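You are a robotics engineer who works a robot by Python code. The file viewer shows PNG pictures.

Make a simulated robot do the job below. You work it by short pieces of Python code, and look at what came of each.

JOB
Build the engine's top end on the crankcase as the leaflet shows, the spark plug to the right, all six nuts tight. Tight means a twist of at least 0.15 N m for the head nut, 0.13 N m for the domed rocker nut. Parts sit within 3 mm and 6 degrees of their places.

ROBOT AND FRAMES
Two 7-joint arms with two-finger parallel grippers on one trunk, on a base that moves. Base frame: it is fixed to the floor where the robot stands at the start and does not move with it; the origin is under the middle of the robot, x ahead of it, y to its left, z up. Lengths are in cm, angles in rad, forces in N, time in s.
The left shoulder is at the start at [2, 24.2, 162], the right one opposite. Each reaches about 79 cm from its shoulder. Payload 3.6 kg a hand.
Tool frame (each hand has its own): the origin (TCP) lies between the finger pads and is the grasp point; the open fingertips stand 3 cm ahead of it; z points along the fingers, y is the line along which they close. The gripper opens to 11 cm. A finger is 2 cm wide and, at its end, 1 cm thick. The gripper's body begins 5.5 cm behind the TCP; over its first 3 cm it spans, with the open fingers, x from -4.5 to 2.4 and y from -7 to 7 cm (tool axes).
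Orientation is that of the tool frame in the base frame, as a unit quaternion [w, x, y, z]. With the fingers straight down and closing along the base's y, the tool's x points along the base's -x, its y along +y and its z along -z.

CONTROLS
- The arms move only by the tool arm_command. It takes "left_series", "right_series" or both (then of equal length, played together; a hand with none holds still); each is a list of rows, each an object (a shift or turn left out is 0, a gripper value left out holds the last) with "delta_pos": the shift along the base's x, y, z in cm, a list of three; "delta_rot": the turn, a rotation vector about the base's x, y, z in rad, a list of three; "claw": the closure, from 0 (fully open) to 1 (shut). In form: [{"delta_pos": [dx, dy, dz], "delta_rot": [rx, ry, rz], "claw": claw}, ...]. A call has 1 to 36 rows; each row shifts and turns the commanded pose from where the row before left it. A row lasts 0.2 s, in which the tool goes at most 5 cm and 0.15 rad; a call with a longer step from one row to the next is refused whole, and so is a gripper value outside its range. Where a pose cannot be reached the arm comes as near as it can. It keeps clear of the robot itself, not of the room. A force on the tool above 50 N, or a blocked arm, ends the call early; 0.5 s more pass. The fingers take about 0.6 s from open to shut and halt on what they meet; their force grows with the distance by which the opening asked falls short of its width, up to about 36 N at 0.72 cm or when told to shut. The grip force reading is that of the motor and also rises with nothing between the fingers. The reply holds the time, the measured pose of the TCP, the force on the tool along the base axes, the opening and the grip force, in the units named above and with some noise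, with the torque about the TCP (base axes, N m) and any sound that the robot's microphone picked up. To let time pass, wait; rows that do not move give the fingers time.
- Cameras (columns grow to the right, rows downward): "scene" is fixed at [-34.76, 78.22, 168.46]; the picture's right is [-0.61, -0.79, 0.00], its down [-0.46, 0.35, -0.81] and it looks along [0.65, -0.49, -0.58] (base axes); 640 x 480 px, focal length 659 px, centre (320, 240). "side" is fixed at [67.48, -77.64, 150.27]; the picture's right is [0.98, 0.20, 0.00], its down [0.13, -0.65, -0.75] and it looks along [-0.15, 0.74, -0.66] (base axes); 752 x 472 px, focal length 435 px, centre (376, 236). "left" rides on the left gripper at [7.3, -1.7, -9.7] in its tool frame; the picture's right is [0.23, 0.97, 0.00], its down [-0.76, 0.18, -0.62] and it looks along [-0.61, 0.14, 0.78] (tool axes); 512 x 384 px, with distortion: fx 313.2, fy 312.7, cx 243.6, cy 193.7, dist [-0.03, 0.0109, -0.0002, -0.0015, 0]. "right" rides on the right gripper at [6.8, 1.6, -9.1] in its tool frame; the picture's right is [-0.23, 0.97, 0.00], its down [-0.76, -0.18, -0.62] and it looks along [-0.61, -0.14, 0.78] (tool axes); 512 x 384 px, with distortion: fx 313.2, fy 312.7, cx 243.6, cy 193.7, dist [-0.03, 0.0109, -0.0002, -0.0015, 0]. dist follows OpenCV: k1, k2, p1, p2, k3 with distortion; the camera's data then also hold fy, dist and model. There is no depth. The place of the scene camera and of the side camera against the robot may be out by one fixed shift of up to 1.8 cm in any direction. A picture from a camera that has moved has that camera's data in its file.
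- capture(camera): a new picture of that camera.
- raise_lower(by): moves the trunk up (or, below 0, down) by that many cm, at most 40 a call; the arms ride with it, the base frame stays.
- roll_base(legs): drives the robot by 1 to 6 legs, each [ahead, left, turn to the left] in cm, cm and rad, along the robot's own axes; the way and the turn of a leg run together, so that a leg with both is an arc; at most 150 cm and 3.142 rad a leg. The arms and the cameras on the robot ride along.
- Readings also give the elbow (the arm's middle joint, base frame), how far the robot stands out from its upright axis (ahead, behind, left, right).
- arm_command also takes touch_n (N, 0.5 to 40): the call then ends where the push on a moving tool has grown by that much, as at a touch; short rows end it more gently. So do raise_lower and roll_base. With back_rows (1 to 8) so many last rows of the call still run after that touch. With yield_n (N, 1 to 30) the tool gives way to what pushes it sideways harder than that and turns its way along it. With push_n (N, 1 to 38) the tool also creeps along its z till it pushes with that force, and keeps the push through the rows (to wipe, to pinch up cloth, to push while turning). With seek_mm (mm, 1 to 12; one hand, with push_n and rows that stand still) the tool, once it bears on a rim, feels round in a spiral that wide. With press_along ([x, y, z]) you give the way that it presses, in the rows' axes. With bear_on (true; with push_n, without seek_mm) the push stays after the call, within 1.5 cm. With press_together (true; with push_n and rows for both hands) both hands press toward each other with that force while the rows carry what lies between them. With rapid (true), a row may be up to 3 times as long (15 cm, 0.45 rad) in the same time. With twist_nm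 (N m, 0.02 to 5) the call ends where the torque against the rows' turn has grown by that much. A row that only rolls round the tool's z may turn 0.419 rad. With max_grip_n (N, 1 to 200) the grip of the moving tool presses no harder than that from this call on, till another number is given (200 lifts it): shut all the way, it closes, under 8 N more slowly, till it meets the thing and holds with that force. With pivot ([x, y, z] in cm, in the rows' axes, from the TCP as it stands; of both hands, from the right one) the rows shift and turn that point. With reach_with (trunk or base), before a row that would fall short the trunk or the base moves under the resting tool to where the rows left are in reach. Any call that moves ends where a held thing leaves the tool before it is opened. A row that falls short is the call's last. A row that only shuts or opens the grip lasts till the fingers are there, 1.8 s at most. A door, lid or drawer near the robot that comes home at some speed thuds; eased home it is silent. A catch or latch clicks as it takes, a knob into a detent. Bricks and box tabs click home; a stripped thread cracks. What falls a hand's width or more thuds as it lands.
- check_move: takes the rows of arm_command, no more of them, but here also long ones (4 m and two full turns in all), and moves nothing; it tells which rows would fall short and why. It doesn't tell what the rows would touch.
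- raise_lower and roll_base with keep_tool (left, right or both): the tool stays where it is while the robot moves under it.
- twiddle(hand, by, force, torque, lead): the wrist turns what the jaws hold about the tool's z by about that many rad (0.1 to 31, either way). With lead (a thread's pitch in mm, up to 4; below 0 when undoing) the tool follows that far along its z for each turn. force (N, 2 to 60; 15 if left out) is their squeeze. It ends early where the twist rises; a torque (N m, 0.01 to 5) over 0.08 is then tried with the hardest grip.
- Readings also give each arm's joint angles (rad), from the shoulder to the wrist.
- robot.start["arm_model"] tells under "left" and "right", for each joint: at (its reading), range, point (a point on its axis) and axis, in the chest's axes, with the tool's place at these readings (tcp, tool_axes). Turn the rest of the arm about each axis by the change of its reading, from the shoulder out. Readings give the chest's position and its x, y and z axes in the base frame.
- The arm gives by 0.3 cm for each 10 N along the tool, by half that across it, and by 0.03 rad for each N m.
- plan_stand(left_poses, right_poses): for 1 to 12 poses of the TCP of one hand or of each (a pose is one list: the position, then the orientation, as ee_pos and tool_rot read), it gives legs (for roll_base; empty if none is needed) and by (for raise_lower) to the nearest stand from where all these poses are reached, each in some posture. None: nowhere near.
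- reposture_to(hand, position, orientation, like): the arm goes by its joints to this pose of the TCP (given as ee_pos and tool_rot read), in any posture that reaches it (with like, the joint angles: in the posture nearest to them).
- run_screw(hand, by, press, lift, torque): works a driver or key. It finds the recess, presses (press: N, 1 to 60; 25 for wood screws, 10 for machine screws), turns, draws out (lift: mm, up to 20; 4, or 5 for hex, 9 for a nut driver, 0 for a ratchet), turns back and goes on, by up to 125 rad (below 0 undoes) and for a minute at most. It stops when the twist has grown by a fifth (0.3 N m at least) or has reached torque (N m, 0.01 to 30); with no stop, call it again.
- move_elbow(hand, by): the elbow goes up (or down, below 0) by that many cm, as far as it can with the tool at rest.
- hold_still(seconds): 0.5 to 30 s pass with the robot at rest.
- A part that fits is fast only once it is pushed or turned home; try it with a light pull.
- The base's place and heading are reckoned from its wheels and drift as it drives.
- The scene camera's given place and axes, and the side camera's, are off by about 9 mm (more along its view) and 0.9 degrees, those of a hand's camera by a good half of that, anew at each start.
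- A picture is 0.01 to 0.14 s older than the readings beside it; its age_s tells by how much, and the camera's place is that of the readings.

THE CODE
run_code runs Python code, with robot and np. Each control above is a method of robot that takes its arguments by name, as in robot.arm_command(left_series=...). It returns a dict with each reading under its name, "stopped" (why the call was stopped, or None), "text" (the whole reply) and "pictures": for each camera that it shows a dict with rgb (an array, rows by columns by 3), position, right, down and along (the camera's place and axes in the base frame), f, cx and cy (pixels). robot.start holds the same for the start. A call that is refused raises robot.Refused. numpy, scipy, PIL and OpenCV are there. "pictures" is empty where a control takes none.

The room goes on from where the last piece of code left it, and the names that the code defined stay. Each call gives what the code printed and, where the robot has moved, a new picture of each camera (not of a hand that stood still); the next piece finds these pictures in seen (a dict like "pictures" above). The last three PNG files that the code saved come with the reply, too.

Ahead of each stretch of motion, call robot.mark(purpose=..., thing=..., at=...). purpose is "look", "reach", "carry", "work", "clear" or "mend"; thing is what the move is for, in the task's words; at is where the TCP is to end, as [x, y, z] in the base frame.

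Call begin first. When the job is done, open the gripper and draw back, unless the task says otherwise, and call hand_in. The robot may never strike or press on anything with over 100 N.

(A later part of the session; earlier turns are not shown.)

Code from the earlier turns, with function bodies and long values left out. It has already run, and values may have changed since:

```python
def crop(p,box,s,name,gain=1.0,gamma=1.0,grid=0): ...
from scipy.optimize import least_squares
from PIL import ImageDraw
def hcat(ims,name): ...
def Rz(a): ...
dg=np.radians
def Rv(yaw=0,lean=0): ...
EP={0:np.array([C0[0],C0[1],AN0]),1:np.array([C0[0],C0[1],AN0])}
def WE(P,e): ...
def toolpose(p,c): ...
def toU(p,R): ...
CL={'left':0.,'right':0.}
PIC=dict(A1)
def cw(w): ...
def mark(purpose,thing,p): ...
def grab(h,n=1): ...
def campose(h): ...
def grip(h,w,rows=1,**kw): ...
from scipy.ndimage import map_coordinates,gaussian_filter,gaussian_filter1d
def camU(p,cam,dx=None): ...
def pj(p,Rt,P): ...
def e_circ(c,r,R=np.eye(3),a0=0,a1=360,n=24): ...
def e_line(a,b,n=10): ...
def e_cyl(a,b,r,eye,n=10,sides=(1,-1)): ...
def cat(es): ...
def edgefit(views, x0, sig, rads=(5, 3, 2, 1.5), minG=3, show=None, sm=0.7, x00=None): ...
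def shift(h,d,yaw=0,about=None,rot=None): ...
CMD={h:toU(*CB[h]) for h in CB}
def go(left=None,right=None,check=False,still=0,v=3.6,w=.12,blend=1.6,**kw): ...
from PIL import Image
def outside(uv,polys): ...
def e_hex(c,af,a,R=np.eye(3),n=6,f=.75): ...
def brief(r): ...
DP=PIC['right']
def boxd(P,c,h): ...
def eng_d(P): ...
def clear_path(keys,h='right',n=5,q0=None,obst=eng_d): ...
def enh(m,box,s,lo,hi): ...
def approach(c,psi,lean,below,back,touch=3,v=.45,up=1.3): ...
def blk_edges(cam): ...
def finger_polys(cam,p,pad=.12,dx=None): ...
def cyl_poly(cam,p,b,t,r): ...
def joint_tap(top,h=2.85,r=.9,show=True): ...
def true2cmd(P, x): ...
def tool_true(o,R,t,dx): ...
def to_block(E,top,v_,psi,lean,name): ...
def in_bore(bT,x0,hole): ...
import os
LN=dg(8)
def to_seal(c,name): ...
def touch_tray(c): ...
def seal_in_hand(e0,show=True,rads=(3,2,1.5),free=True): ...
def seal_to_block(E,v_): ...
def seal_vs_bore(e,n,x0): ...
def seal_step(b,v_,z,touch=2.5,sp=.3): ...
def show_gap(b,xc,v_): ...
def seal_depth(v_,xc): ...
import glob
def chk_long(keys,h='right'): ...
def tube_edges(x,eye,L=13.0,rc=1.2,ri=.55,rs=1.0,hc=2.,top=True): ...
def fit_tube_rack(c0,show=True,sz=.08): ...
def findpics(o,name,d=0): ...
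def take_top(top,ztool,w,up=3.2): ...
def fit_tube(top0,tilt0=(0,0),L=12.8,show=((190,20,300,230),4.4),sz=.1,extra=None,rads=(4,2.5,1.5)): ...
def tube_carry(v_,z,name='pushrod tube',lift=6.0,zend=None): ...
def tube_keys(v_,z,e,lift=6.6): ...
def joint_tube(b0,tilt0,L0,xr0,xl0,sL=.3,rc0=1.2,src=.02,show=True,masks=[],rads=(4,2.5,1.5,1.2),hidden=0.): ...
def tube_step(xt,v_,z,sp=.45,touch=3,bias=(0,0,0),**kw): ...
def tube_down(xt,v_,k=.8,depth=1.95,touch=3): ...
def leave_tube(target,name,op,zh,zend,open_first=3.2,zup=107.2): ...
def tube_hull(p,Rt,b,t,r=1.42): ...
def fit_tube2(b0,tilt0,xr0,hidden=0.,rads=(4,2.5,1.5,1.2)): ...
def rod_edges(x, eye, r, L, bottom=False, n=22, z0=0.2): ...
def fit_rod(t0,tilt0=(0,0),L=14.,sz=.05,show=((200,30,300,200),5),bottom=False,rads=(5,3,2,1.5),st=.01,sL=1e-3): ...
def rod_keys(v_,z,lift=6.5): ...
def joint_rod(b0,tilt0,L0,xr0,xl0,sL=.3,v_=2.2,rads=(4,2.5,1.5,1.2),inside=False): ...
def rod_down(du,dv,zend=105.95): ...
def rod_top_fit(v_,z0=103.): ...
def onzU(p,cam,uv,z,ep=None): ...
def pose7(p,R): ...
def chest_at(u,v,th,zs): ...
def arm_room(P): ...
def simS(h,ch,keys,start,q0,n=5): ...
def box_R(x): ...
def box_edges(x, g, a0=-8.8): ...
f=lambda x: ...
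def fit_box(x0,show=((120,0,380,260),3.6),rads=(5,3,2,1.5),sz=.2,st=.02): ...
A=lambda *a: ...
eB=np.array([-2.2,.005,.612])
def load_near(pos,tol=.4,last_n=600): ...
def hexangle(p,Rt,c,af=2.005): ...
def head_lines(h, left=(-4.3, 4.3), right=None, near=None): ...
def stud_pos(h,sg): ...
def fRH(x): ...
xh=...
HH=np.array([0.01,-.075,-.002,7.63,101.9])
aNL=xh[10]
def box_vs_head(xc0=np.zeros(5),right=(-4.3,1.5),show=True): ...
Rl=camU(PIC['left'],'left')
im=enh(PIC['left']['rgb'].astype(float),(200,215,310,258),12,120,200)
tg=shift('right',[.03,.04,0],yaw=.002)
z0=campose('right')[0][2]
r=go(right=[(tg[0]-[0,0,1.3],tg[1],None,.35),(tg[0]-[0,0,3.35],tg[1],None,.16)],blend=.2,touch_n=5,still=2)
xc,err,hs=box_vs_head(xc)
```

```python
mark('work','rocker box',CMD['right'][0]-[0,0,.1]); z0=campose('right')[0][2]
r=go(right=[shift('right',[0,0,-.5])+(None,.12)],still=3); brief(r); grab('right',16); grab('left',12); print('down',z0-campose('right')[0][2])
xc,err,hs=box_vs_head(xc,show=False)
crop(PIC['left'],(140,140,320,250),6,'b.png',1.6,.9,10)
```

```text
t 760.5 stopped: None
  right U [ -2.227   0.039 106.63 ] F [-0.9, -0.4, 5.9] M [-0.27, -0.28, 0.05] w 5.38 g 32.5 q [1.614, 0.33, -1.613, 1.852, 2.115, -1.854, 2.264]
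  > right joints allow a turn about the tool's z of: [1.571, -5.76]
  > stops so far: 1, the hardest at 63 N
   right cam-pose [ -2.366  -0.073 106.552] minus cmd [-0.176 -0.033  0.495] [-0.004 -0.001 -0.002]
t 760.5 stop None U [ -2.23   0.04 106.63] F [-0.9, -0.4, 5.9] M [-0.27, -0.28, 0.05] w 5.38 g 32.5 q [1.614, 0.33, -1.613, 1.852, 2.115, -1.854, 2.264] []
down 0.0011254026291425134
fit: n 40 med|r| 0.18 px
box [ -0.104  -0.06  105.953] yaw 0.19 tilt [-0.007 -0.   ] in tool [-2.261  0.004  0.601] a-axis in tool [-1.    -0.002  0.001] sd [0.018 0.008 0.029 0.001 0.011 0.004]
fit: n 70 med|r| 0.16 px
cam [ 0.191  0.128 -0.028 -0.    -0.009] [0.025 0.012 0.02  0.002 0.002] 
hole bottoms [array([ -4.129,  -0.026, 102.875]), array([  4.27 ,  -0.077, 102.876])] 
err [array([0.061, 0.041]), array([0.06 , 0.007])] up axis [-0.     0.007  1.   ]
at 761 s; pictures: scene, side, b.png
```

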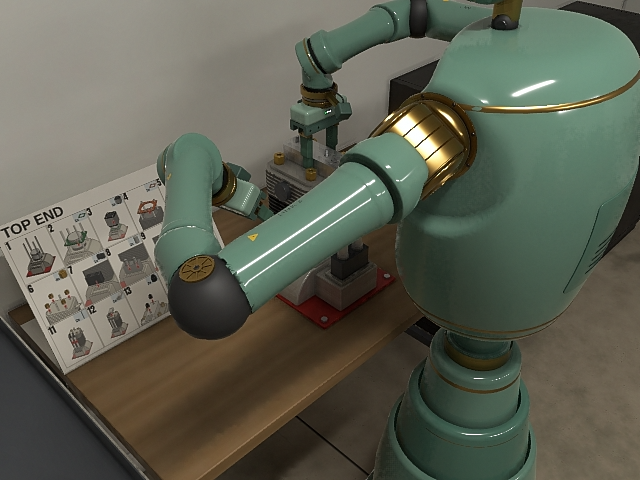

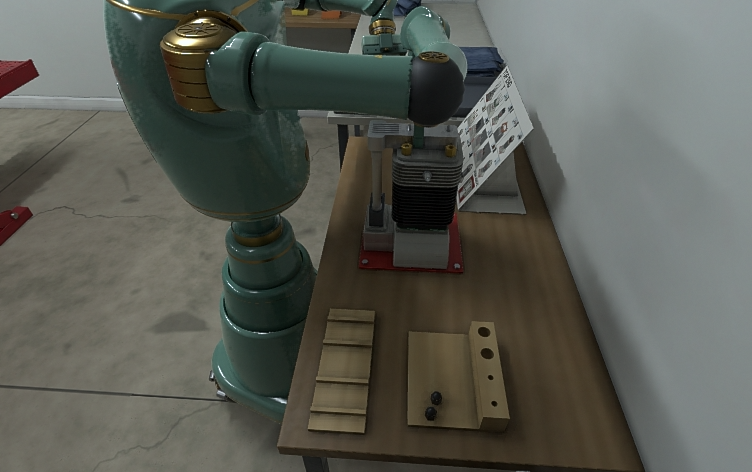

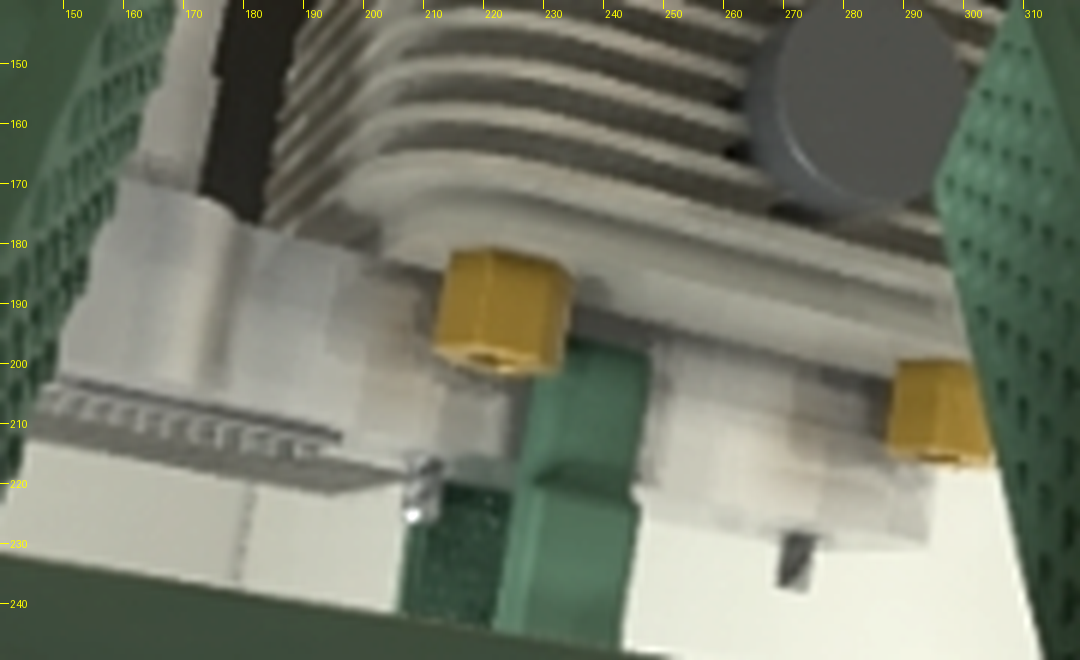

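```python
fs=sorted(glob.glob('pics/*_right.json'),key=lambda s:int(os.path.basename(s).split('_')[0]))
def stored(tcp,R,ep,tol=.5,n=1500):
    L_=load_near(WE(np.array(tcp)+R@[6.8,1.6,-9.1],EP[ep]),tol,n); print(len(L_))
    P=dict(PIC['right']); P['rgb']=np.clip(np.mean([np.array(Image.open(f_.replace('.json','.png')).convert('RGB')).astype(float) for f_,j in L_],0)+.5,0,255).astype(np.uint8)
    for k in ['position','right','down','along']: P[k]=np.mean([j[k] for f_,j in L_],0)
    P['ep']=ep; return P
S2=stored([5.979,-48.566,80.096],Rv(0,LN),4,.8); S1=stored([6.021,-42.338,80.09],Rv(0,LN),4,.8)
hcat([crop(S2,(190,0,350,110),6,None,2.2,.75,10),crop(S1,(50,35,210,145),5,None,2.2,.75,10)],'a.png')
print(toU(*toolpose(DP,'right'))); crop(DP,(0,0,512,290),3,'b.png',1.8,.8,20)
```

```text
14
14
(array([  2.261, -42.696,  80.524]), array([[ 0.024, -1.   , -0.   ],
       [-1.   , -0.024, -0.001],
       [ 0.001,  0.   , -1.   ]]))
at 761 s; pictures: a.png, b.png
```

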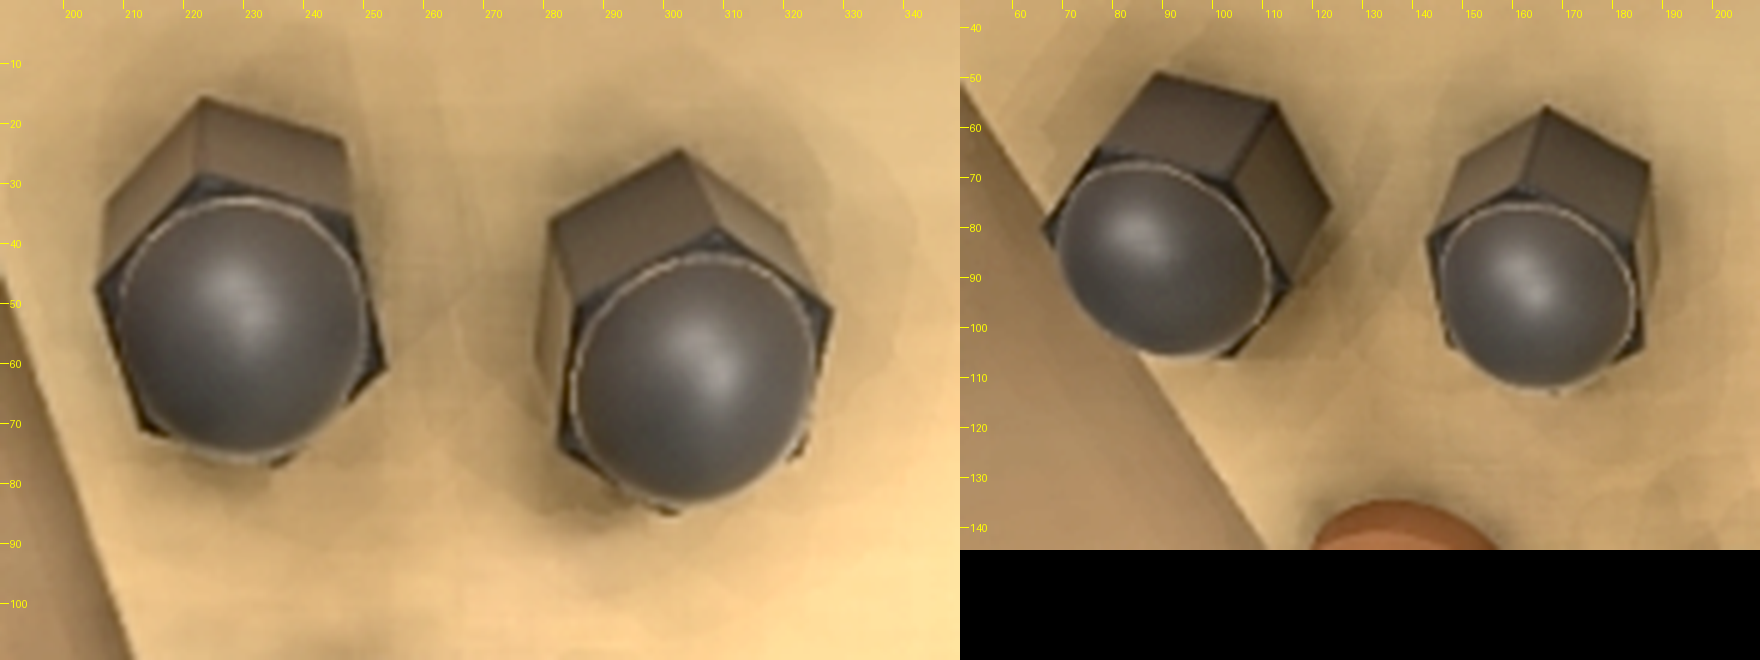

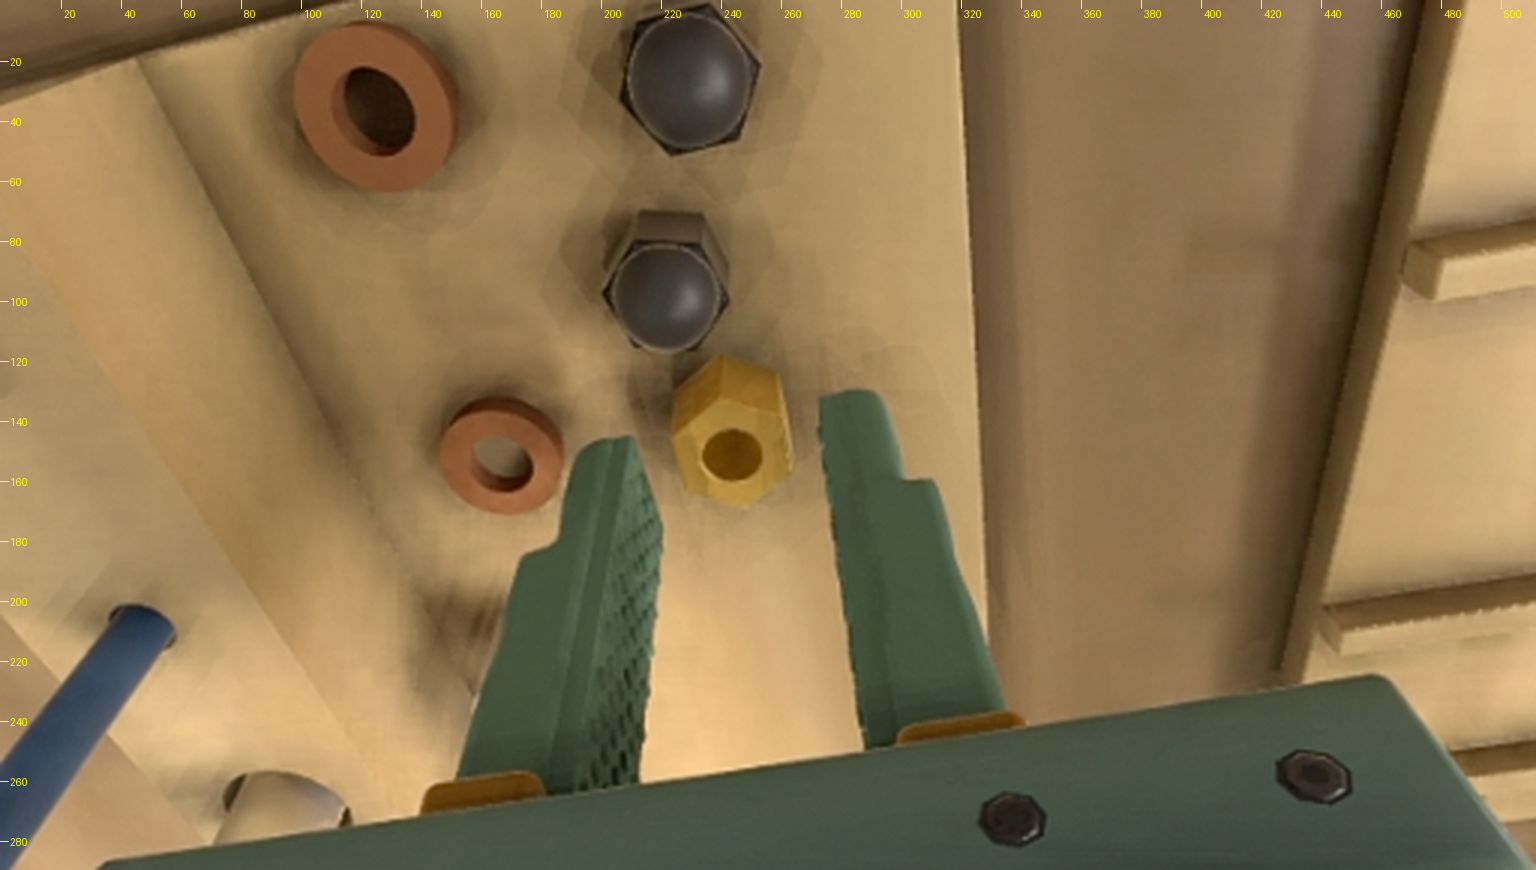

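```python
def dn_edges(c,a,af,h,rd,eye,Q=np.eye(3),bottom=True,n=5):
    # c: centre of the hexagon's top; visible sides only
    es=[]; up=Q[:,2]; hw=af/2*np.tan(np.pi/6); e=(eye-c)@Q; az=np.degrees(np.arctan2(e[1],e[0]))
    for k in range(6):
        M=Q@Rz(a+k*np.pi/3); vis=(eye-(c+M@[af/2,0,0]))@M[:,0]
        if vis>-1.:
            es+=[e_line(c+M@[af/2,-hw*.9,0],c+M@[af/2,-hw*.55,0],2),e_line(c+M@[af/2,hw*.55,0],c+M@[af/2,hw*.9,0],2)]
        if vis>1. and bottom: es+=[e_line(c+M@[af/2,-hw*.8,-h],c+M@[af/2,hw*.8,-h],n+2)]
    return es
def dn_sel(c,a,af,eye,Q=np.eye(3)):
    return [(eye-(c+Q@Rz(a+k*np.pi/3)@[af/2,0,0]))@(Q@Rz(a+k*np.pi/3))[:,0] for k in range(6)]
def dn_model(c,a,af,h,vis,Q=np.eye(3),bottom=True):
    es=[]; hw=af/2*np.tan(np.pi/6)
    for k in range(6):
        M=Q@Rz(a+k*np.pi/3)
        if vis[k]>-2.5: es+=[e_line(c+M@[af/2,-hw*.88,0],c+M@[af/2,-hw*.6,0],2),e_line(c+M@[af/2,hw*.6,0],c+M@[af/2,hw*.88,0],2)]
        if vis[k]>1.2 and bottom: es+=[e_line(c+M@[af/2,-hw*.8,-h],c+M@[af/2,hw*.8,-h],7)]
        if (vis[k]>.3)!=(vis[(k+1)%6]>.3) and min(abs(vis[k]),abs(vis[(k+1)%6]))>.5: es+=[e_line(c+M@[af/2,hw,-.25],c+M@[af/2,hw,-h+.2],5)]
    return es
def dn_search(p,Rt,c,af=2.0,h=1.7,rng=.4):
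    im=gaussian_filter(np.sqrt(p['rgb'].astype(float).sum(2)),.8); gy,gx=np.gradient(im); gm=np.hypot(gx,gy); best=(0,)
    for a in np.arange(-30,30,4):
        vis=dn_sel(c,dg(a),af,Rt[1]); P=cat(dn_model(c,dg(a),af,h,vis))[0]
        for dx in np.arange(-rng,rng+.01,.05):
            for dy in np.arange(-rng,rng+.01,.05):
                uv=pj(p,Rt,P+[dx,dy,0]); s=np.sqrt(map_coordinates(gm,[uv[:,1],uv[:,0]],order=1)).mean()
                if s>best[0]: best=(s,c+[dx,dy,0],dg(a))
    return best[1],best[2]
i1=dn_search(S2,camU(S2,'right'),A(2.66,-45.19,76.6)); i2=dn_search(S2,camU(S2,'right'),A(1.58,-48.21,76.6)); print(i1,i2)
x0=np.r_[i1[0][:2],i1[1],i2[0][:2],i2[1],76.6,2.0,1.7,np.zeros(6)]
views=[]
for j,p in enumerate((S2,S1,DP)):
    Rt=camU(p,'right'); v1=dn_sel(i1[0],i1[1],2.,Rt[1]); v2=dn_sel(i2[0],i2[1],2.,Rt[1])
    def f(x,p=p,j=j,v1=v1,v2=v2):
        Rt=camU(p,'right',np.r_[x[6+3*j:9+3*j] if j else np.zeros(3),0,0,0]); return (Rt,)+cat(dn_model(A(x[0],x[1],x[6]),x[2],x[7],x[8],v1)+dn_model(A(x[3],x[4],x[6]),x[5],x[7],x[8],v2))
    views.append((p,f))
xd,sd=edgefit(views,x0,[.3,.3,.2,.3,.3,.2,.3,.1,.3]+[.08]*6,rads=(4,2.5,1.5,1.2),minG=1,show=[((195,5,340,95),5),((60,40,200,125),4),((195,0,265,125),4)]); print(xd,sd,np.degrees(xd[[2,5]]))
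```

```text
(array([  2.71, -45.14,  76.6 ]), np.float64(0.17453292519943295)) (array([  1.63, -48.06,  76.6 ]), np.float64(-0.5235987755982988))
fit: n 196 med|r| 0.17 px
[  2.674 -45.1     0.264   1.586 -48.131  -0.501  76.417   1.801   1.698   0.051   0.076  -0.133  -0.161   0.021  -0.008] [0.077 0.021 0.009 0.064 0.017 0.007 0.16  0.022 0.029 0.016 0.077 0.045 0.051 0.046 0.049] [ 15.133 -28.719]
at 761 s; pictures: a.png
```

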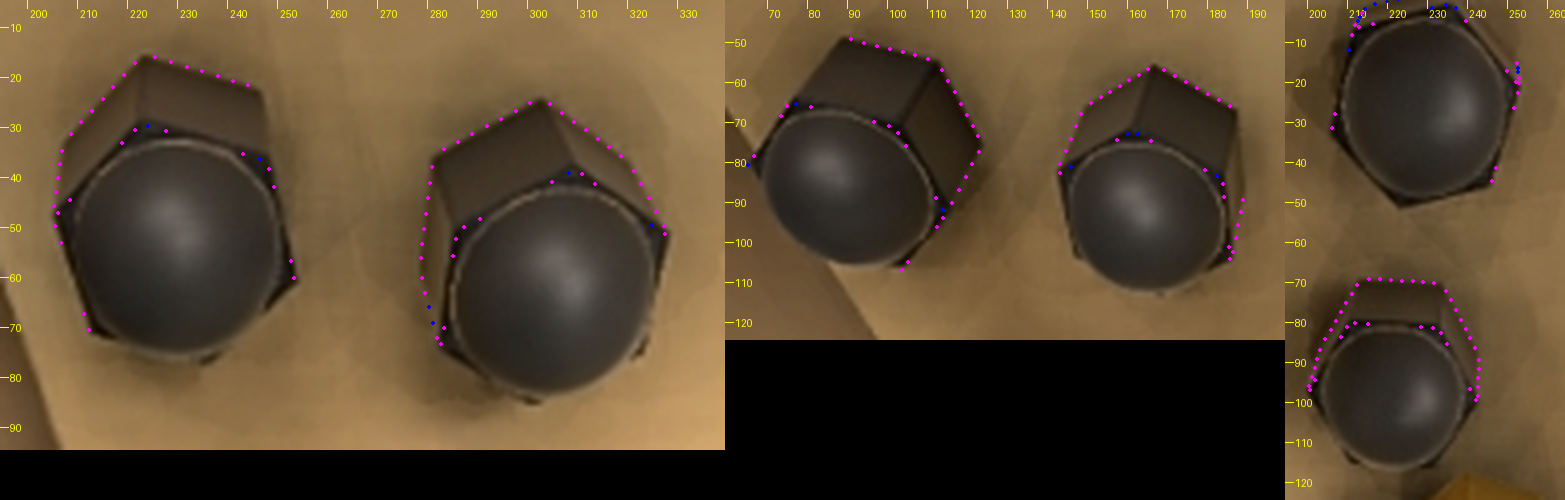

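```python
p0,R0=CMD['right']; mark('clear','rocker box',p0+[0,0,4.5])
r=robot.arm_command(right_series=[dict(delta_pos=[0,0,.4],claw=cw(6.3)),dict(delta_pos=[0,0,0])]); CL['right']=cw(6.3); CMD['right']=(p0+[0,0,.4],R0); brief(r); grab('right',16); grab('left',12)
p=PIC['right']; Rt=camU(p,'right'); cNR,aNR=hexangle(p,Rt,[-4.6,-4.6,104.6]); print(cNR,aNR)
def f(x):
    Rt=camU(p,'right',np.r_[x[:3],0,x[3],x[4]]); s=A(x[5],x[6],0); a=np.degrees(np.arctan2(Rt[1][1]-s[1],Rt[1][0]-s[0]))
    es=[e_hex(A(-4.6,4.6,104.6),2.005,x[7]),e_circ([-4.6,4.6,104.6],.525,n=18),e_hex(A(-4.6,-4.6,104.6),2.005,x[8]),e_circ([-4.6,-4.6,104.6],.525,n=18),e_circ(s+[0,0,x[9]],x[10],a0=a+110,a1=a+250,n=12),e_circ(s+[0,0,105.93],.4,a0=a-45,a1=a+45,n=7)]+e_cyl(s+[0,0,106.2],s+[0,0,106.75],.4,Rt[1],n=4)
    return (Rt,)+cat(es)
xs,sd=edgefit([(p,f)],np.r_[A(-4.6,-4.6,104.6)-cNR,0,-.009,-4.2,-.06,aNL,aNR,106.96,.37],[.2,.2,.2,.002,.006,.1,.1,.1,.1,.1,.05],rads=(3,2,1.5,1.2),minG=1,show=[((100,50,380,190),5)]); print(xs,sd); aNR=xs[8]
Rt=camU(p,'right',np.r_[xs[:3],0,xs[3:5]])
for uv in ((220,96),(172,106),(268,85)):
    print([np.round(least_squares(lambda x:pj(p,Rt,np.array([[x[0],x[1],z]]))[0]-uv,[-6,0.]).x,2) for z in (105.95,106.2)])
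crop(PIC['left'],(140,170,320,250),7,'b.png',1.6,.9,10)
```

```text
t 761.4 stop None U [ -2.45   0.09 106.42] F [0.3, -0.7, -0.2] M [-0.03, 0.01, -0.03] w 6.3 g 0.0 q [1.613, 0.33, -1.614, 1.857, 2.112, -1.854, 2.26] []
[ -4.75  -4.55 104.6 ] -0.20943951023931956
fit: n 134 med|r| 0.14 px
[  0.143   0.035   0.115   0.     -0.008  -4.22   -0.058  -0.391  -0.23  107.029   0.396] [0.024 0.005 0.014 0.002 0.001 0.01  0.007 0.011 0.012 0.036 0.017]
[array([-6.47, -0.1 ]), array([-6.56, -0.06])]
[array([-6.48, -1.96]), array([-6.57, -1.87])]
[array([-6.49,  1.69]), array([-6.58,  1.69])]
at 761 s; pictures: scene, right, side, a.png, b.png
```

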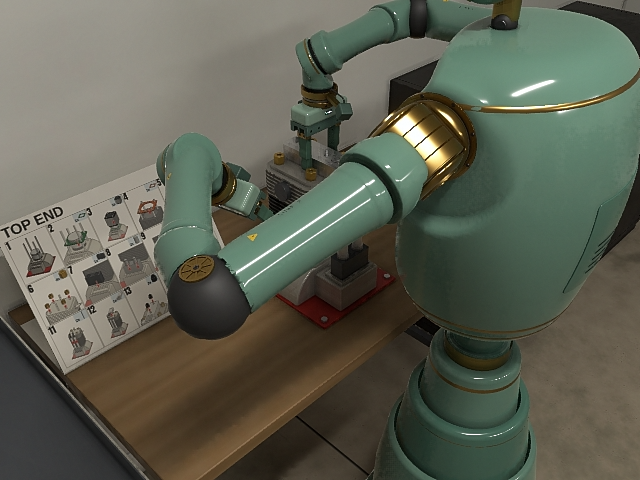

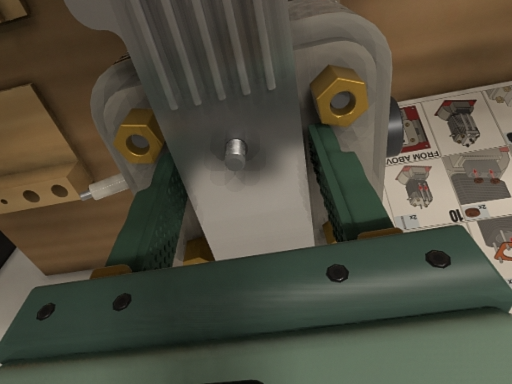

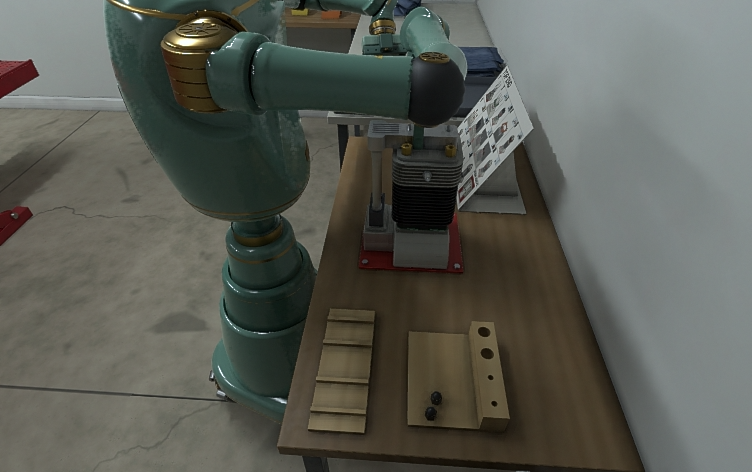

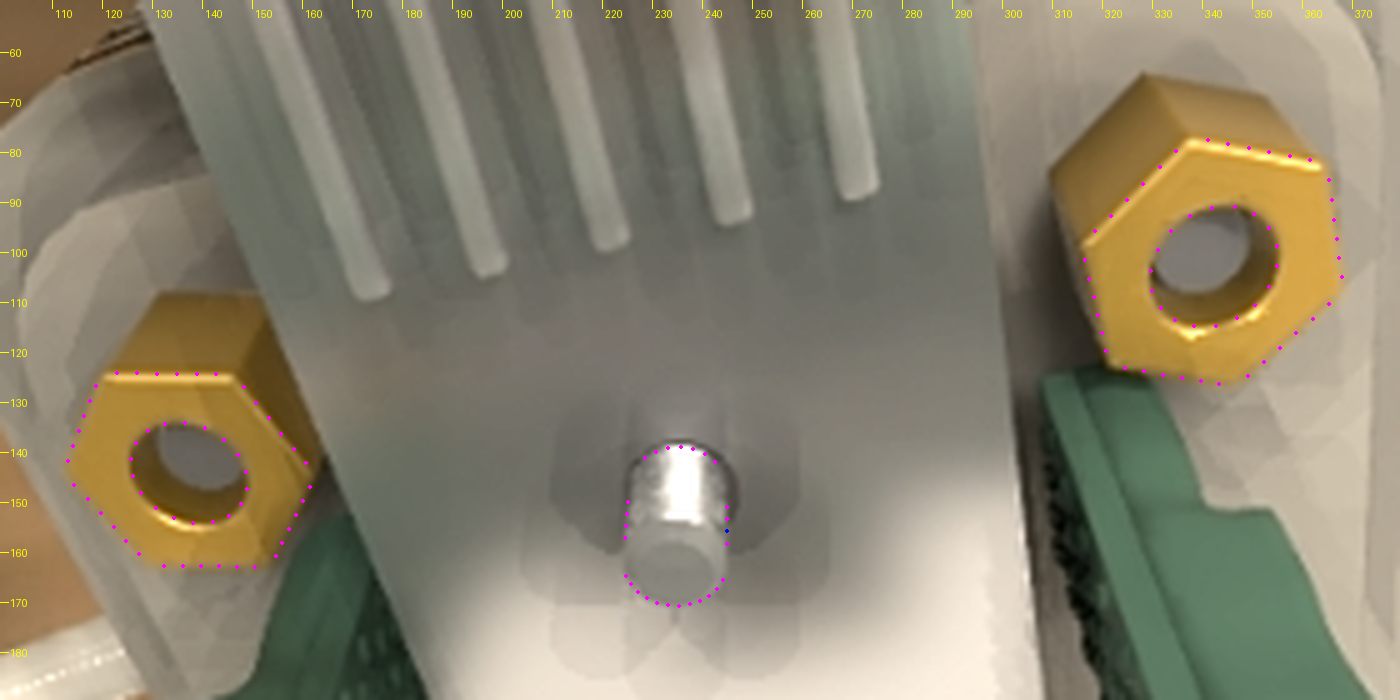

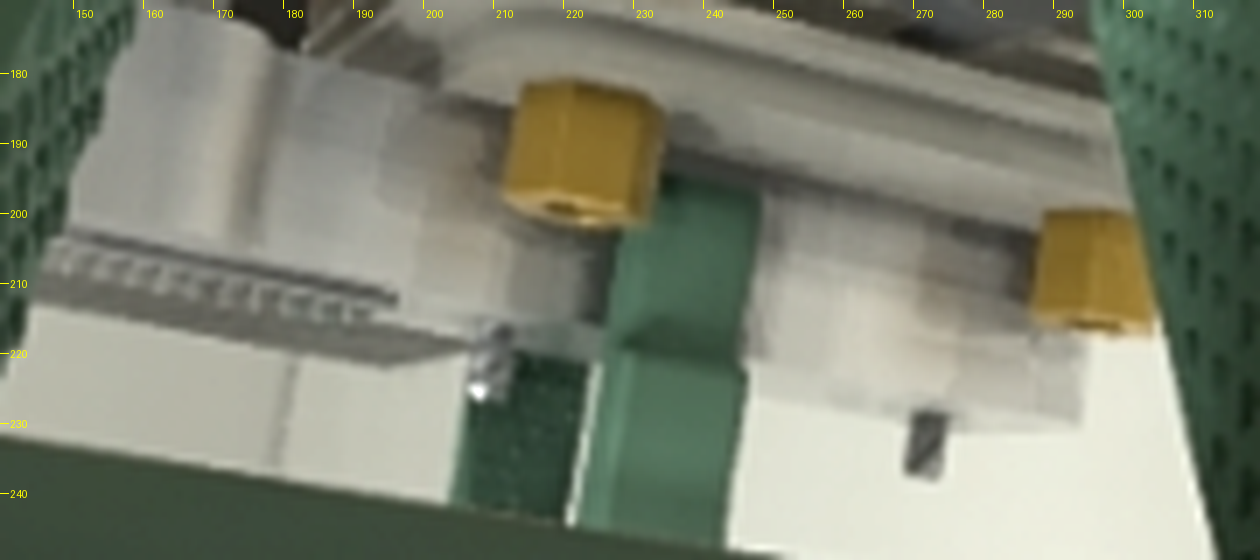

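```python
RS={1:A(4.18,-.06),-1:A(-4.22,-.058)}; STOP=107.0; BOXT=105.93
p0,R0=CMD['right']; c=A(1.586,-48.13); yw=dg(61.3)
keys=[(p0+[0,0,3.2],R0,None,1.8),(p0+[0,-.5,5.6],R0,None,2.4),([-1,-14,111.5],Rv(dg(15)),4),([.5,-31,101],Rv(dg(40)),2.8),([c[0],c[1]+2,87],Rv(yw)),([c[0],c[1],81],Rv(yw),None,2.2)]
clear_path(keys); r=go(right=keys,check=True)
def fit_dn(c0,a0,search=True,sz=.1,show=((200,100,290,200),8),bottom=True,rads=(2.5,1.5,1.2),h=1.66):
    p=PIC['right']; Rt=camU(p,'right'); c0=np.array(c0,float); fp=finger_polys('right',p,.03)
    if search:
        im=gaussian_filter(np.sqrt(p['rgb'].astype(float).sum(2)),.8); gy,gx=np.gradient(im); gm=np.hypot(gx,gy); best=(0,)
        for a in a0+np.radians(np.arange(-search,search+.1,4) if search is not True else np.arange(-30,30,4)):
            P=cat(dn_model(c0,a,1.79,h,dn_sel(c0,a,1.79,Rt[1]),bottom=bottom))[0]
            for dx in np.arange(-.5,.51,.05):
                for dy in np.arange(-.5,.51,.05):
                    uv=pj(p,Rt,P+[dx,dy,0]); s=np.sqrt(map_coordinates(gm,[uv[:,1],uv[:,0]],order=1)).mean()
                    if s>best[0]: best=(s,c0+[dx,dy,0],a)
        c0,a0=best[1:]
    vis=dn_sel(c0,a0,1.79,Rt[1]); az=np.degrees(np.arctan2(Rt[1][1]-c0[1],Rt[1][0]-c0[0]))
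    full=lambda x:cat(dn_model(x[:3],x[3],1.79,x[4],vis,bottom=bottom)); x0=np.r_[c0,a0,h]; m=outside(pj(p,Rt,full(x0)[0]),fp)
    x,sd=edgefit([(p,lambda x:(Rt,)+tuple(a[m] for a in full(x)))],x0,[.3,.3,sz,.15,.04],rads=rads,minG=.8,show=[show] if show else None)
    o,R=campose('right'); e=(x[:3]-o)@R; da=(x[3]-np.arctan2(R[1,1],R[0,1])+np.pi/6)%(np.pi/3)-np.pi/6
    print('nut',x,'in tool',e,'hex - tool %.3f'%da,'sd',sd); return x,e,da
if 'every row' in r['text']:
    mark('reach','domed rocker nut',[c[0],c[1],78.3]); r=go(right=keys,still=2,v=3.5); brief(r); grab('right',16)
    xn,e,da=fit_dn([c[0],c[1],76.55],dg(-28.7),show=((190,70,310,190),7))
```

```text
[ -2.2  -0.  109.7] e 0.00 [ 1.68  0.33 -1.59  1.85  2.2  -1.88  2.27] el [ -2. -29. 129.] room fore/wrist/body/cam [14.6 13.7  5.5  8.9]
[ -2.2  -0.5 112.1] e 0.00 [ 1.74  0.35 -1.58  1.86  2.27 -1.91  2.28] el [ -2. -29. 131.] room fore/wrist/body/cam [17.6 16.7  8.5 11.7]
[ -1.  -14.  111.5] e 0.00 [ 1.66  0.78 -1.5   2.11  2.28 -2.    1.89] el [ -6. -42. 129.] room fore/wrist/body/cam [19.6 18.7 10.2 13.4]
[  0.5 -31.  101. ] e 0.00 [ 1.26  1.27 -1.4   2.1   1.91 -1.75  0.83] el [-18. -53. 124.] room fore/wrist/body/cam [22.  21.1 11.1 17.3]
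[  1.6 -46.1  87. ] e 0.00 [ 0.95  1.34 -1.47  1.62  1.69 -1.18 -0.27] el [-21. -55. 122.] room fore/wrist/body/cam [23.  22.1 15.4 25. ]
[  1.6 -48.1  81. ] e 0.00 [ 0.86  1.24 -1.5   1.4   1.68 -1.01 -0.43] el [-20. -53. 119.] room fore/wrist/body/cam [30.  29.1 29.  37.8]
23 rows: every row is in reach
t 766.5 stopped: None
  right U [  1.269 -48.161  80.98 ] F [0.3, 1.1, -0.2] M [-0.03, 0.01, 0.0] w 2.79 g 0.0 q [0.794, 1.248, -1.41, 1.41, 1.669, -1.033, -0.435]
  > right joints allow a turn about the tool's z of: [3.316, -2.443]
  > stops so far: 1, the hardest at 63 N
   right cam-pose [  1.423 -48.326  81.002] minus cmd [-0.163 -0.196  0.002] [ 0.002 -0.003  0.   ]
t 766.5 stop None U [  1.27 -48.16  80.98] F [0.3, 1.1, -0.2] M [-0.03, 0.01, 0.0] w 2.79 g 0.0 q [0.794, 1.248, -1.41, 1.41, 1.669, -1.033, -0.435] []
fit: n 33 med|r| 0.18 px
nut [  1.853 -48.202  76.627  -0.521   1.74 ] in tool [-0.302 -0.311  4.376] hex - tool -0.021 sd [0.043 0.04  0.109 0.017 0.037]
at 767 s; pictures: scene, right, side, a.png
```

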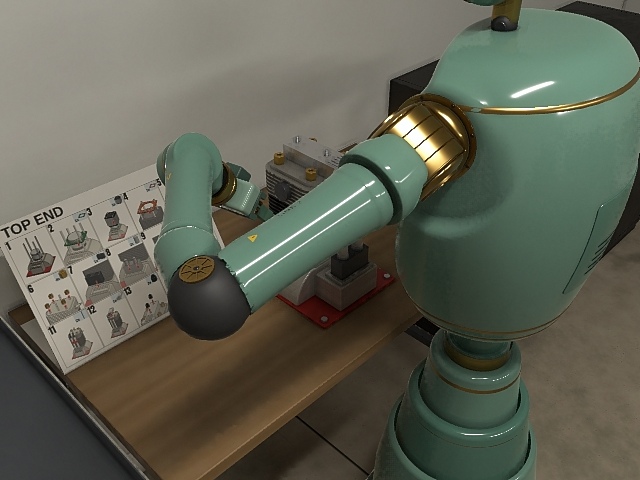

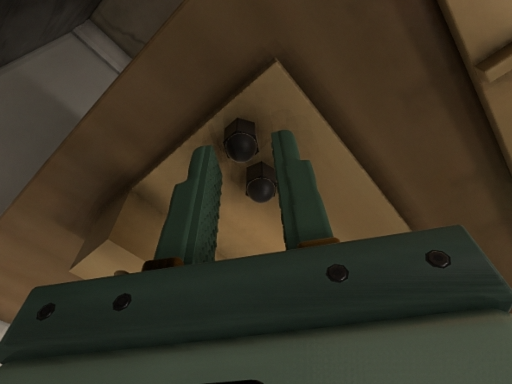

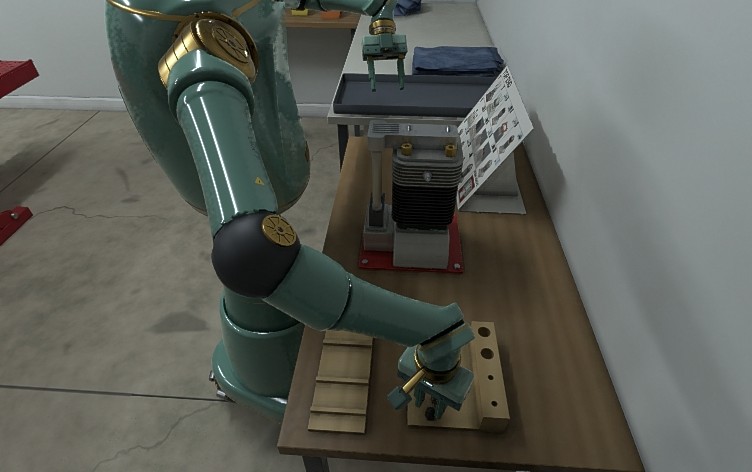

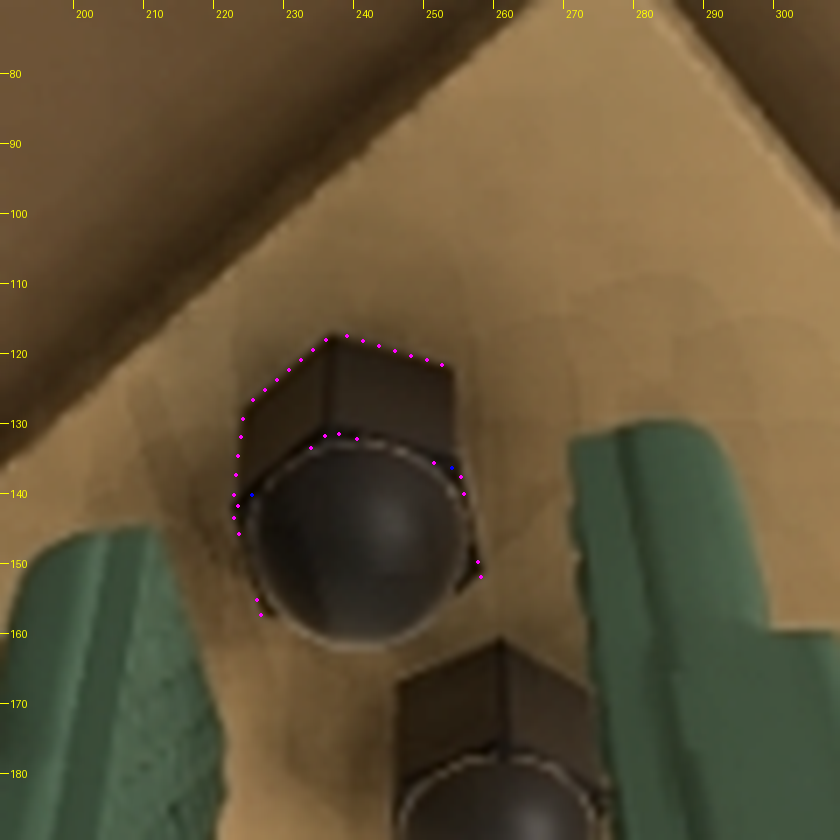

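```python
def down_to_nut(e,da,zt=1.72):
    p,R=campose('right'); tg=shift('right',R@[e[0]-.03,e[1]-.02,e[2]-zt],yaw=da)
    r=go(right=[(tg[0]+[0,0,1.7],tg[1],None,.8),(tg[0],tg[1],None,.7)],blend=.6,touch_n=4,still=1); grab('right',16); return r
r=down_to_nut(e,da); o,R=campose('right')
xn,e,da=fit_dn(xn[:3],xn[3],search=4,h=1.72)
```

```text
t 768.1 stopped: None
  right U [  1.861 -47.876  78.44 ] F [-0.4, 0.1, -0.3] M [-0.01, -0.03, 0.01] w 2.79 g 0.0 q [0.768, 1.173, -1.41, 1.306, 1.663, -0.995, -0.463]
  > right joints allow a turn about the tool's z of: [3.491, -2.443]
  > stops so far: 1, the hardest at 63 N
   right cam-pose [  1.968 -47.998  78.397] minus cmd [-0.075 -0.006  0.052] [ 0.004 -0.003  0.004]
fit: n 32 med|r| 0.34 px
nut [  1.927 -48.099  76.484  -0.579   1.707] in tool [ 0.117 -0.013  1.913] hex - tool -0.062 sd [0.041 0.046 0.111 0.017 0.028]
at 768 s; pictures: scene, right, side, a.png
```

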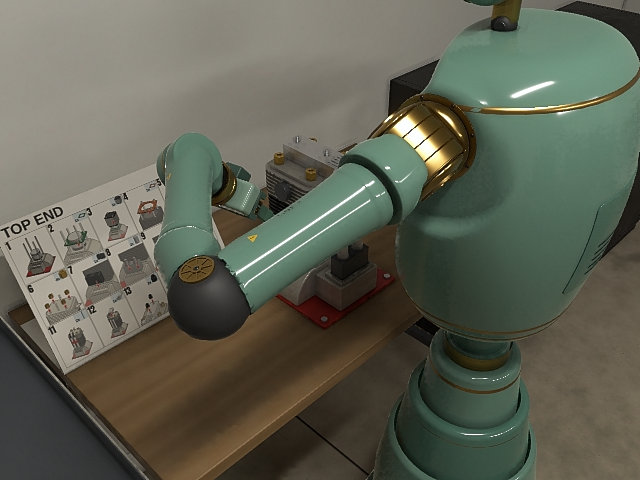

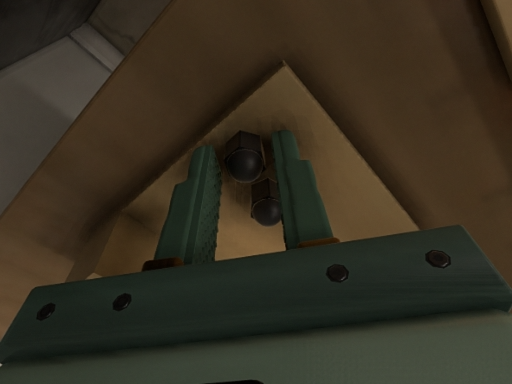

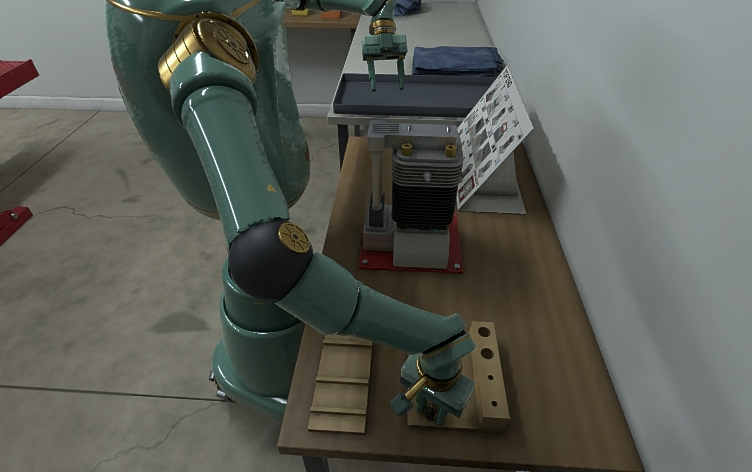

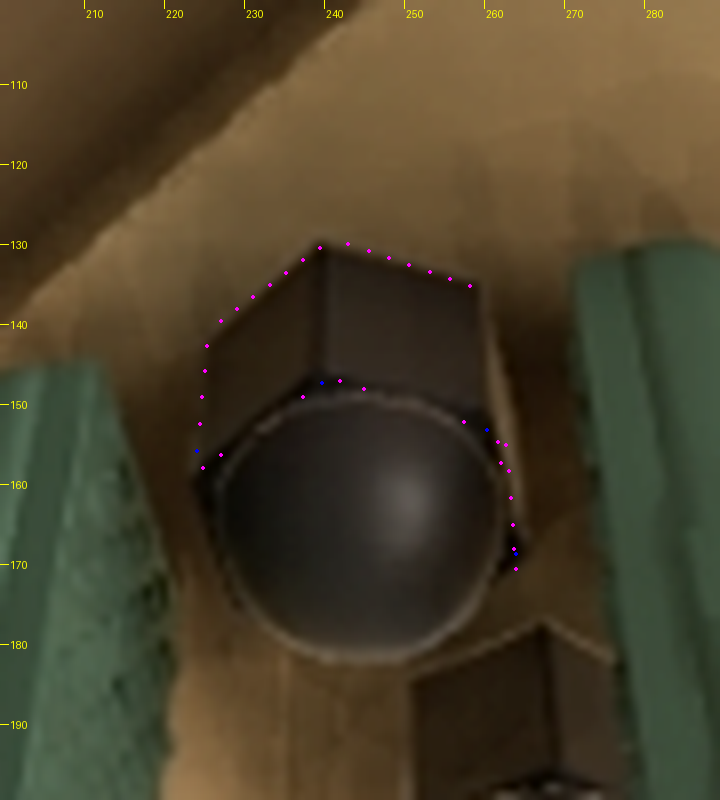

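```python
def bright(n=32,g=.55):
    ps=[robot.capture(camera='right')['pictures']['right'] for i in range(n)]; p=dict(ps[-1]); m=np.mean([q['rgb'].astype(float) for q in ps],0)
    for k in ['position','right','down','along']: p[k]=np.mean([q[k] for q in ps],0)
    PIC['right']=dict(p,rgb=np.clip(m+.5,0,255).astype(np.uint8)); p['rgb']=np.clip(255*(m/160)**g,0,255); return p
def ridge_pts(p,Rt,P,T,rad=2.):
    im=gaussian_filter(p['rgb'].mean(2),.6); u=pj(p,Rt,P); tt=pj(p,Rt,P+.01*T)-u; tt/=np.linalg.norm(tt,axis=1)[:,None]; nn=np.c_[-tt[:,1],tt[:,0]]
    s=np.arange(-rad-1,rad+1.01,.1); q=u[:,None]+s[None,:,None]*nn[:,None]; pr=map_coordinates(im,[q[...,1],q[...,0]],order=3); k=12
    rg=pr[:,k:-k]-.5*(pr[:,:-2*k]+pr[:,2*k:]); j=rg.argmax(1); return u+s[k:-k][j][:,None]*nn,nn,rg.max(1)>2
def fit_dn2(c0,a0,h0=1.7,sz=.1,sa=.1,pb=None,rd0=.85,srd=.02,show=True,sh=.03):
    p=pb or bright(); Rt=camU(p,'right'); c0=np.array(c0,float); fp=finger_polys('right',PIC['right'],.0); vis=dn_sel(c0,a0,1.79,Rt[1]); az=np.degrees(np.arctan2(Rt[1][1]-c0[1],Rt[1][0]-c0[0])); hw=1.79/2*np.tan(np.pi/6)
    def hexe(x):
        es=[]; c=x[:3]
        for k in range(6):
            M=Rz(x[3]+k*np.pi/3)
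            if vis[k]>2.2: es+=[e_line(c+M@[.895,-hw*.75,-x[4]],c+M@[.895,hw*.75,-x[4]],9)]
            if vis[k]>2.2 and vis[(k+1)%6]<-1: es+=[e_line(c+M@[.895,hw,-.3],c+M@[.895,hw,-x[4]+.25],7)]
            if vis[k]>2.2 and vis[(k-1)%6]<-1: es+=[e_line(c+M@[.895,-hw,-.3],c+M@[.895,-hw,-x[4]+.25],7)]
        return cat(es)
    ring=lambda x:e_circ(x[:3]+[0,0,.03],x[5],a0=az-75,a1=az+75,n=22)
    x0=np.r_[c0,a0,h0,rd0]; x=x0.copy(); sig=np.array([.3,.3,sz,sa,sh,srd]); im=gaussian_filter(p['rgb'],(.7,.7,0))
    for rad in (3,2,1.5):
        P,T=hexe(x); u=pj(p,Rt,P); tt=pj(p,Rt,P+.01*T)-u; tt/=np.linalg.norm(tt,axis=1)[:,None]; nn=np.c_[-tt[:,1],tt[:,0]]; s=np.arange(-rad,rad+.01,.1); q=u[:,None]+s[None,:,None]*nn[:,None]
        pr=np.stack([map_coordinates(im[...,k],[q[...,1],q[...,0]],order=3) for k in range(3)],-1); g=np.linalg.norm(np.gradient(pr,.1,axis=1),axis=2); j=g.argmax(1); ok=(j>0)&(j<len(s)-1)&(g.max(1)>3)&outside(u,fp); m=u+s[j][:,None]*nn
        m2,n2,ok2=ridge_pts(p,Rt,*ring(x),rad=rad); ok2&=outside(m2,fp)
        res=lambda x:np.r_[np.sum((pj(p,Rt,hexe(x)[0])-m)*nn,1)[ok]/.3,np.sum((pj(p,Rt,ring(x)[0])-m2)*n2,1)[ok2]/.3,(x-x0)/sig]
        s_=least_squares(res,x,loss='soft_l1',x_scale=sig); x=s_.x
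    sd=np.sqrt(np.diag(np.linalg.inv(s_.jac.T@s_.jac))); o,R=campose('right'); e=(x[:3]-o)@R; da=(x[3]-np.arctan2(R[1,1],R[0,1])+np.pi/6)%(np.pi/3)-np.pi/6
    print('n',ok.sum(),ok2.sum(),'med %.2f'%(np.median(abs(s_.fun[:-6]))*.3),'nut',x,'in tool',e,'hex - tool %.3f'%da,'sd',sd)
    if show:
        uv=pj(p,Rt,x[None,:3])[0]; box=tuple(int(v) for v in (uv[0]-40,uv[1]-45,uv[0]+40,uv[1]+35)); im_=crop(p,box,10,None,1,1,10); dr=ImageDraw.Draw(im_)
        for a,k in zip((pj(p,Rt,np.r_[hexe(x)[0],ring(x)[0]])+.5-box[:2])*10,np.r_[ok,ok2]): dr.ellipse([a[0]-1.5,a[1]-1.5,a[0]+1.5,a[1]+1.5],fill=(255,0,255) if k else (0,0,255))
        im_.save('a.png')
    return x,e,da
xn,e,da=fit_dn2(np.r_[xn[:2]+[-.02,-.04],76.62],-.52)
```

```text
n 25 22 med 0.10 nut [  1.902 -48.098  76.477  -0.498   1.655   0.881] in tool [0.13  0.009 1.92 ] hex - tool 0.020 sd [0.055 0.055 0.13  0.016 0.037 0.013]
at 768 s; pictures: a.png
```

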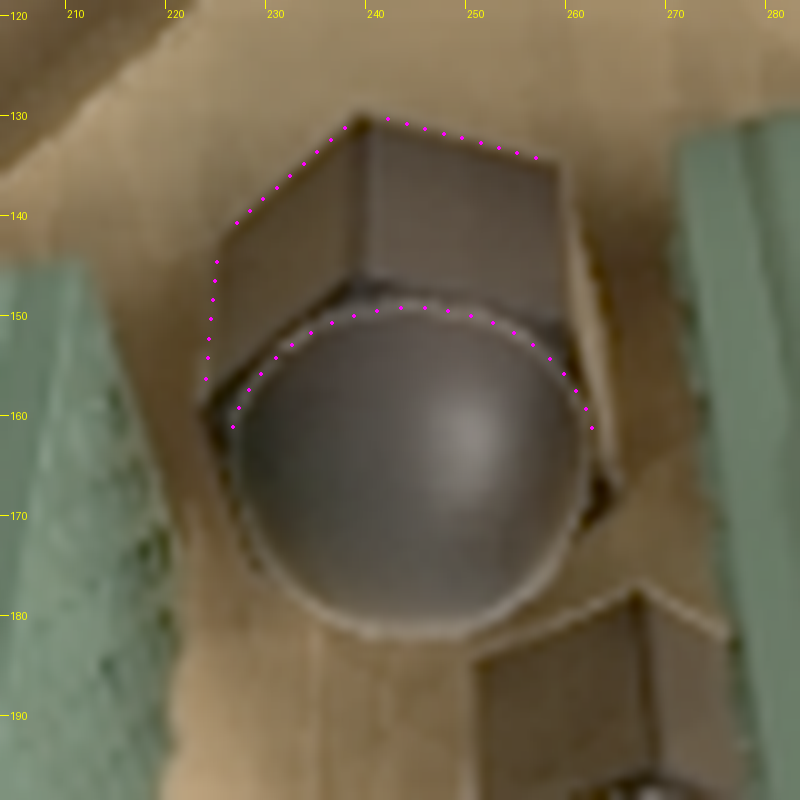

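```python
o,R=campose('right'); go(right=[shift('right',R@[.11,0,.1],yaw=.01)+(None,.4)])
r=grip('right',1.42,rows=2); brief(r); o,R=campose('right')
xn,eN,da=fit_dn2(o+R@[.04,0,1.74],np.arctan2(R[1,1],R[0,1])-np.pi,h0=1.66,sz=.08,sa=.02,rd0=.875,srd=.01)
```

```text
t 768.8 stopped: None
  right U [  1.881 -48.03   78.3  ] F [0.0, 0.0, 0.3] M [-0.02, 0.0, -0.01] w 2.79 g 0.0 q [0.764, 1.171, -1.408, 1.302, 1.663, -0.991, -0.476]
  > right joints allow a turn about the tool's z of: [3.491, -2.443]
  > stops so far: 1, the hardest at 63 N
   right cam-pose [  1.899 -48.096  78.264] minus cmd [-0.09  -0.009  0.019] [ 0.002 -0.003  0.002]
t 769.6 stopped: None
  right U [  1.931 -48.037  78.28 ] F [-0.7, 0.5, 0.4] M [0.0, -0.02, 0.05] w 1.73 g 14.0 q [0.764, 1.169, -1.408, 1.299, 1.665, -0.993, -0.478]
  > right joints allow a turn about the tool's z of: [3.491, -2.443]
  > stops so far: 1, the hardest at 63 N
   right cam-pose [  1.948 -48.133  78.215] minus cmd [-0.041 -0.045 -0.03 ] [ 0.002 -0.001  0.004]
t 769.6 stop None U [  1.93 -48.04  78.28] F [-0.7, 0.5, 0.4] M [0.0, -0.02, 0.05] w 1.73 g 14.0 q [0.764, 1.169, -1.408, 1.299, 1.665, -0.993, -0.478] []
n 18 16 med 0.09 nut [  1.958 -48.138  76.443  -0.501   1.631   0.876] in tool [ 0.004 -0.011  1.772] hex - tool 0.006 sd [0.035 0.037 0.084 0.013 0.025 0.009]
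at 770 s; pictures: scene, right, side, a.png
```

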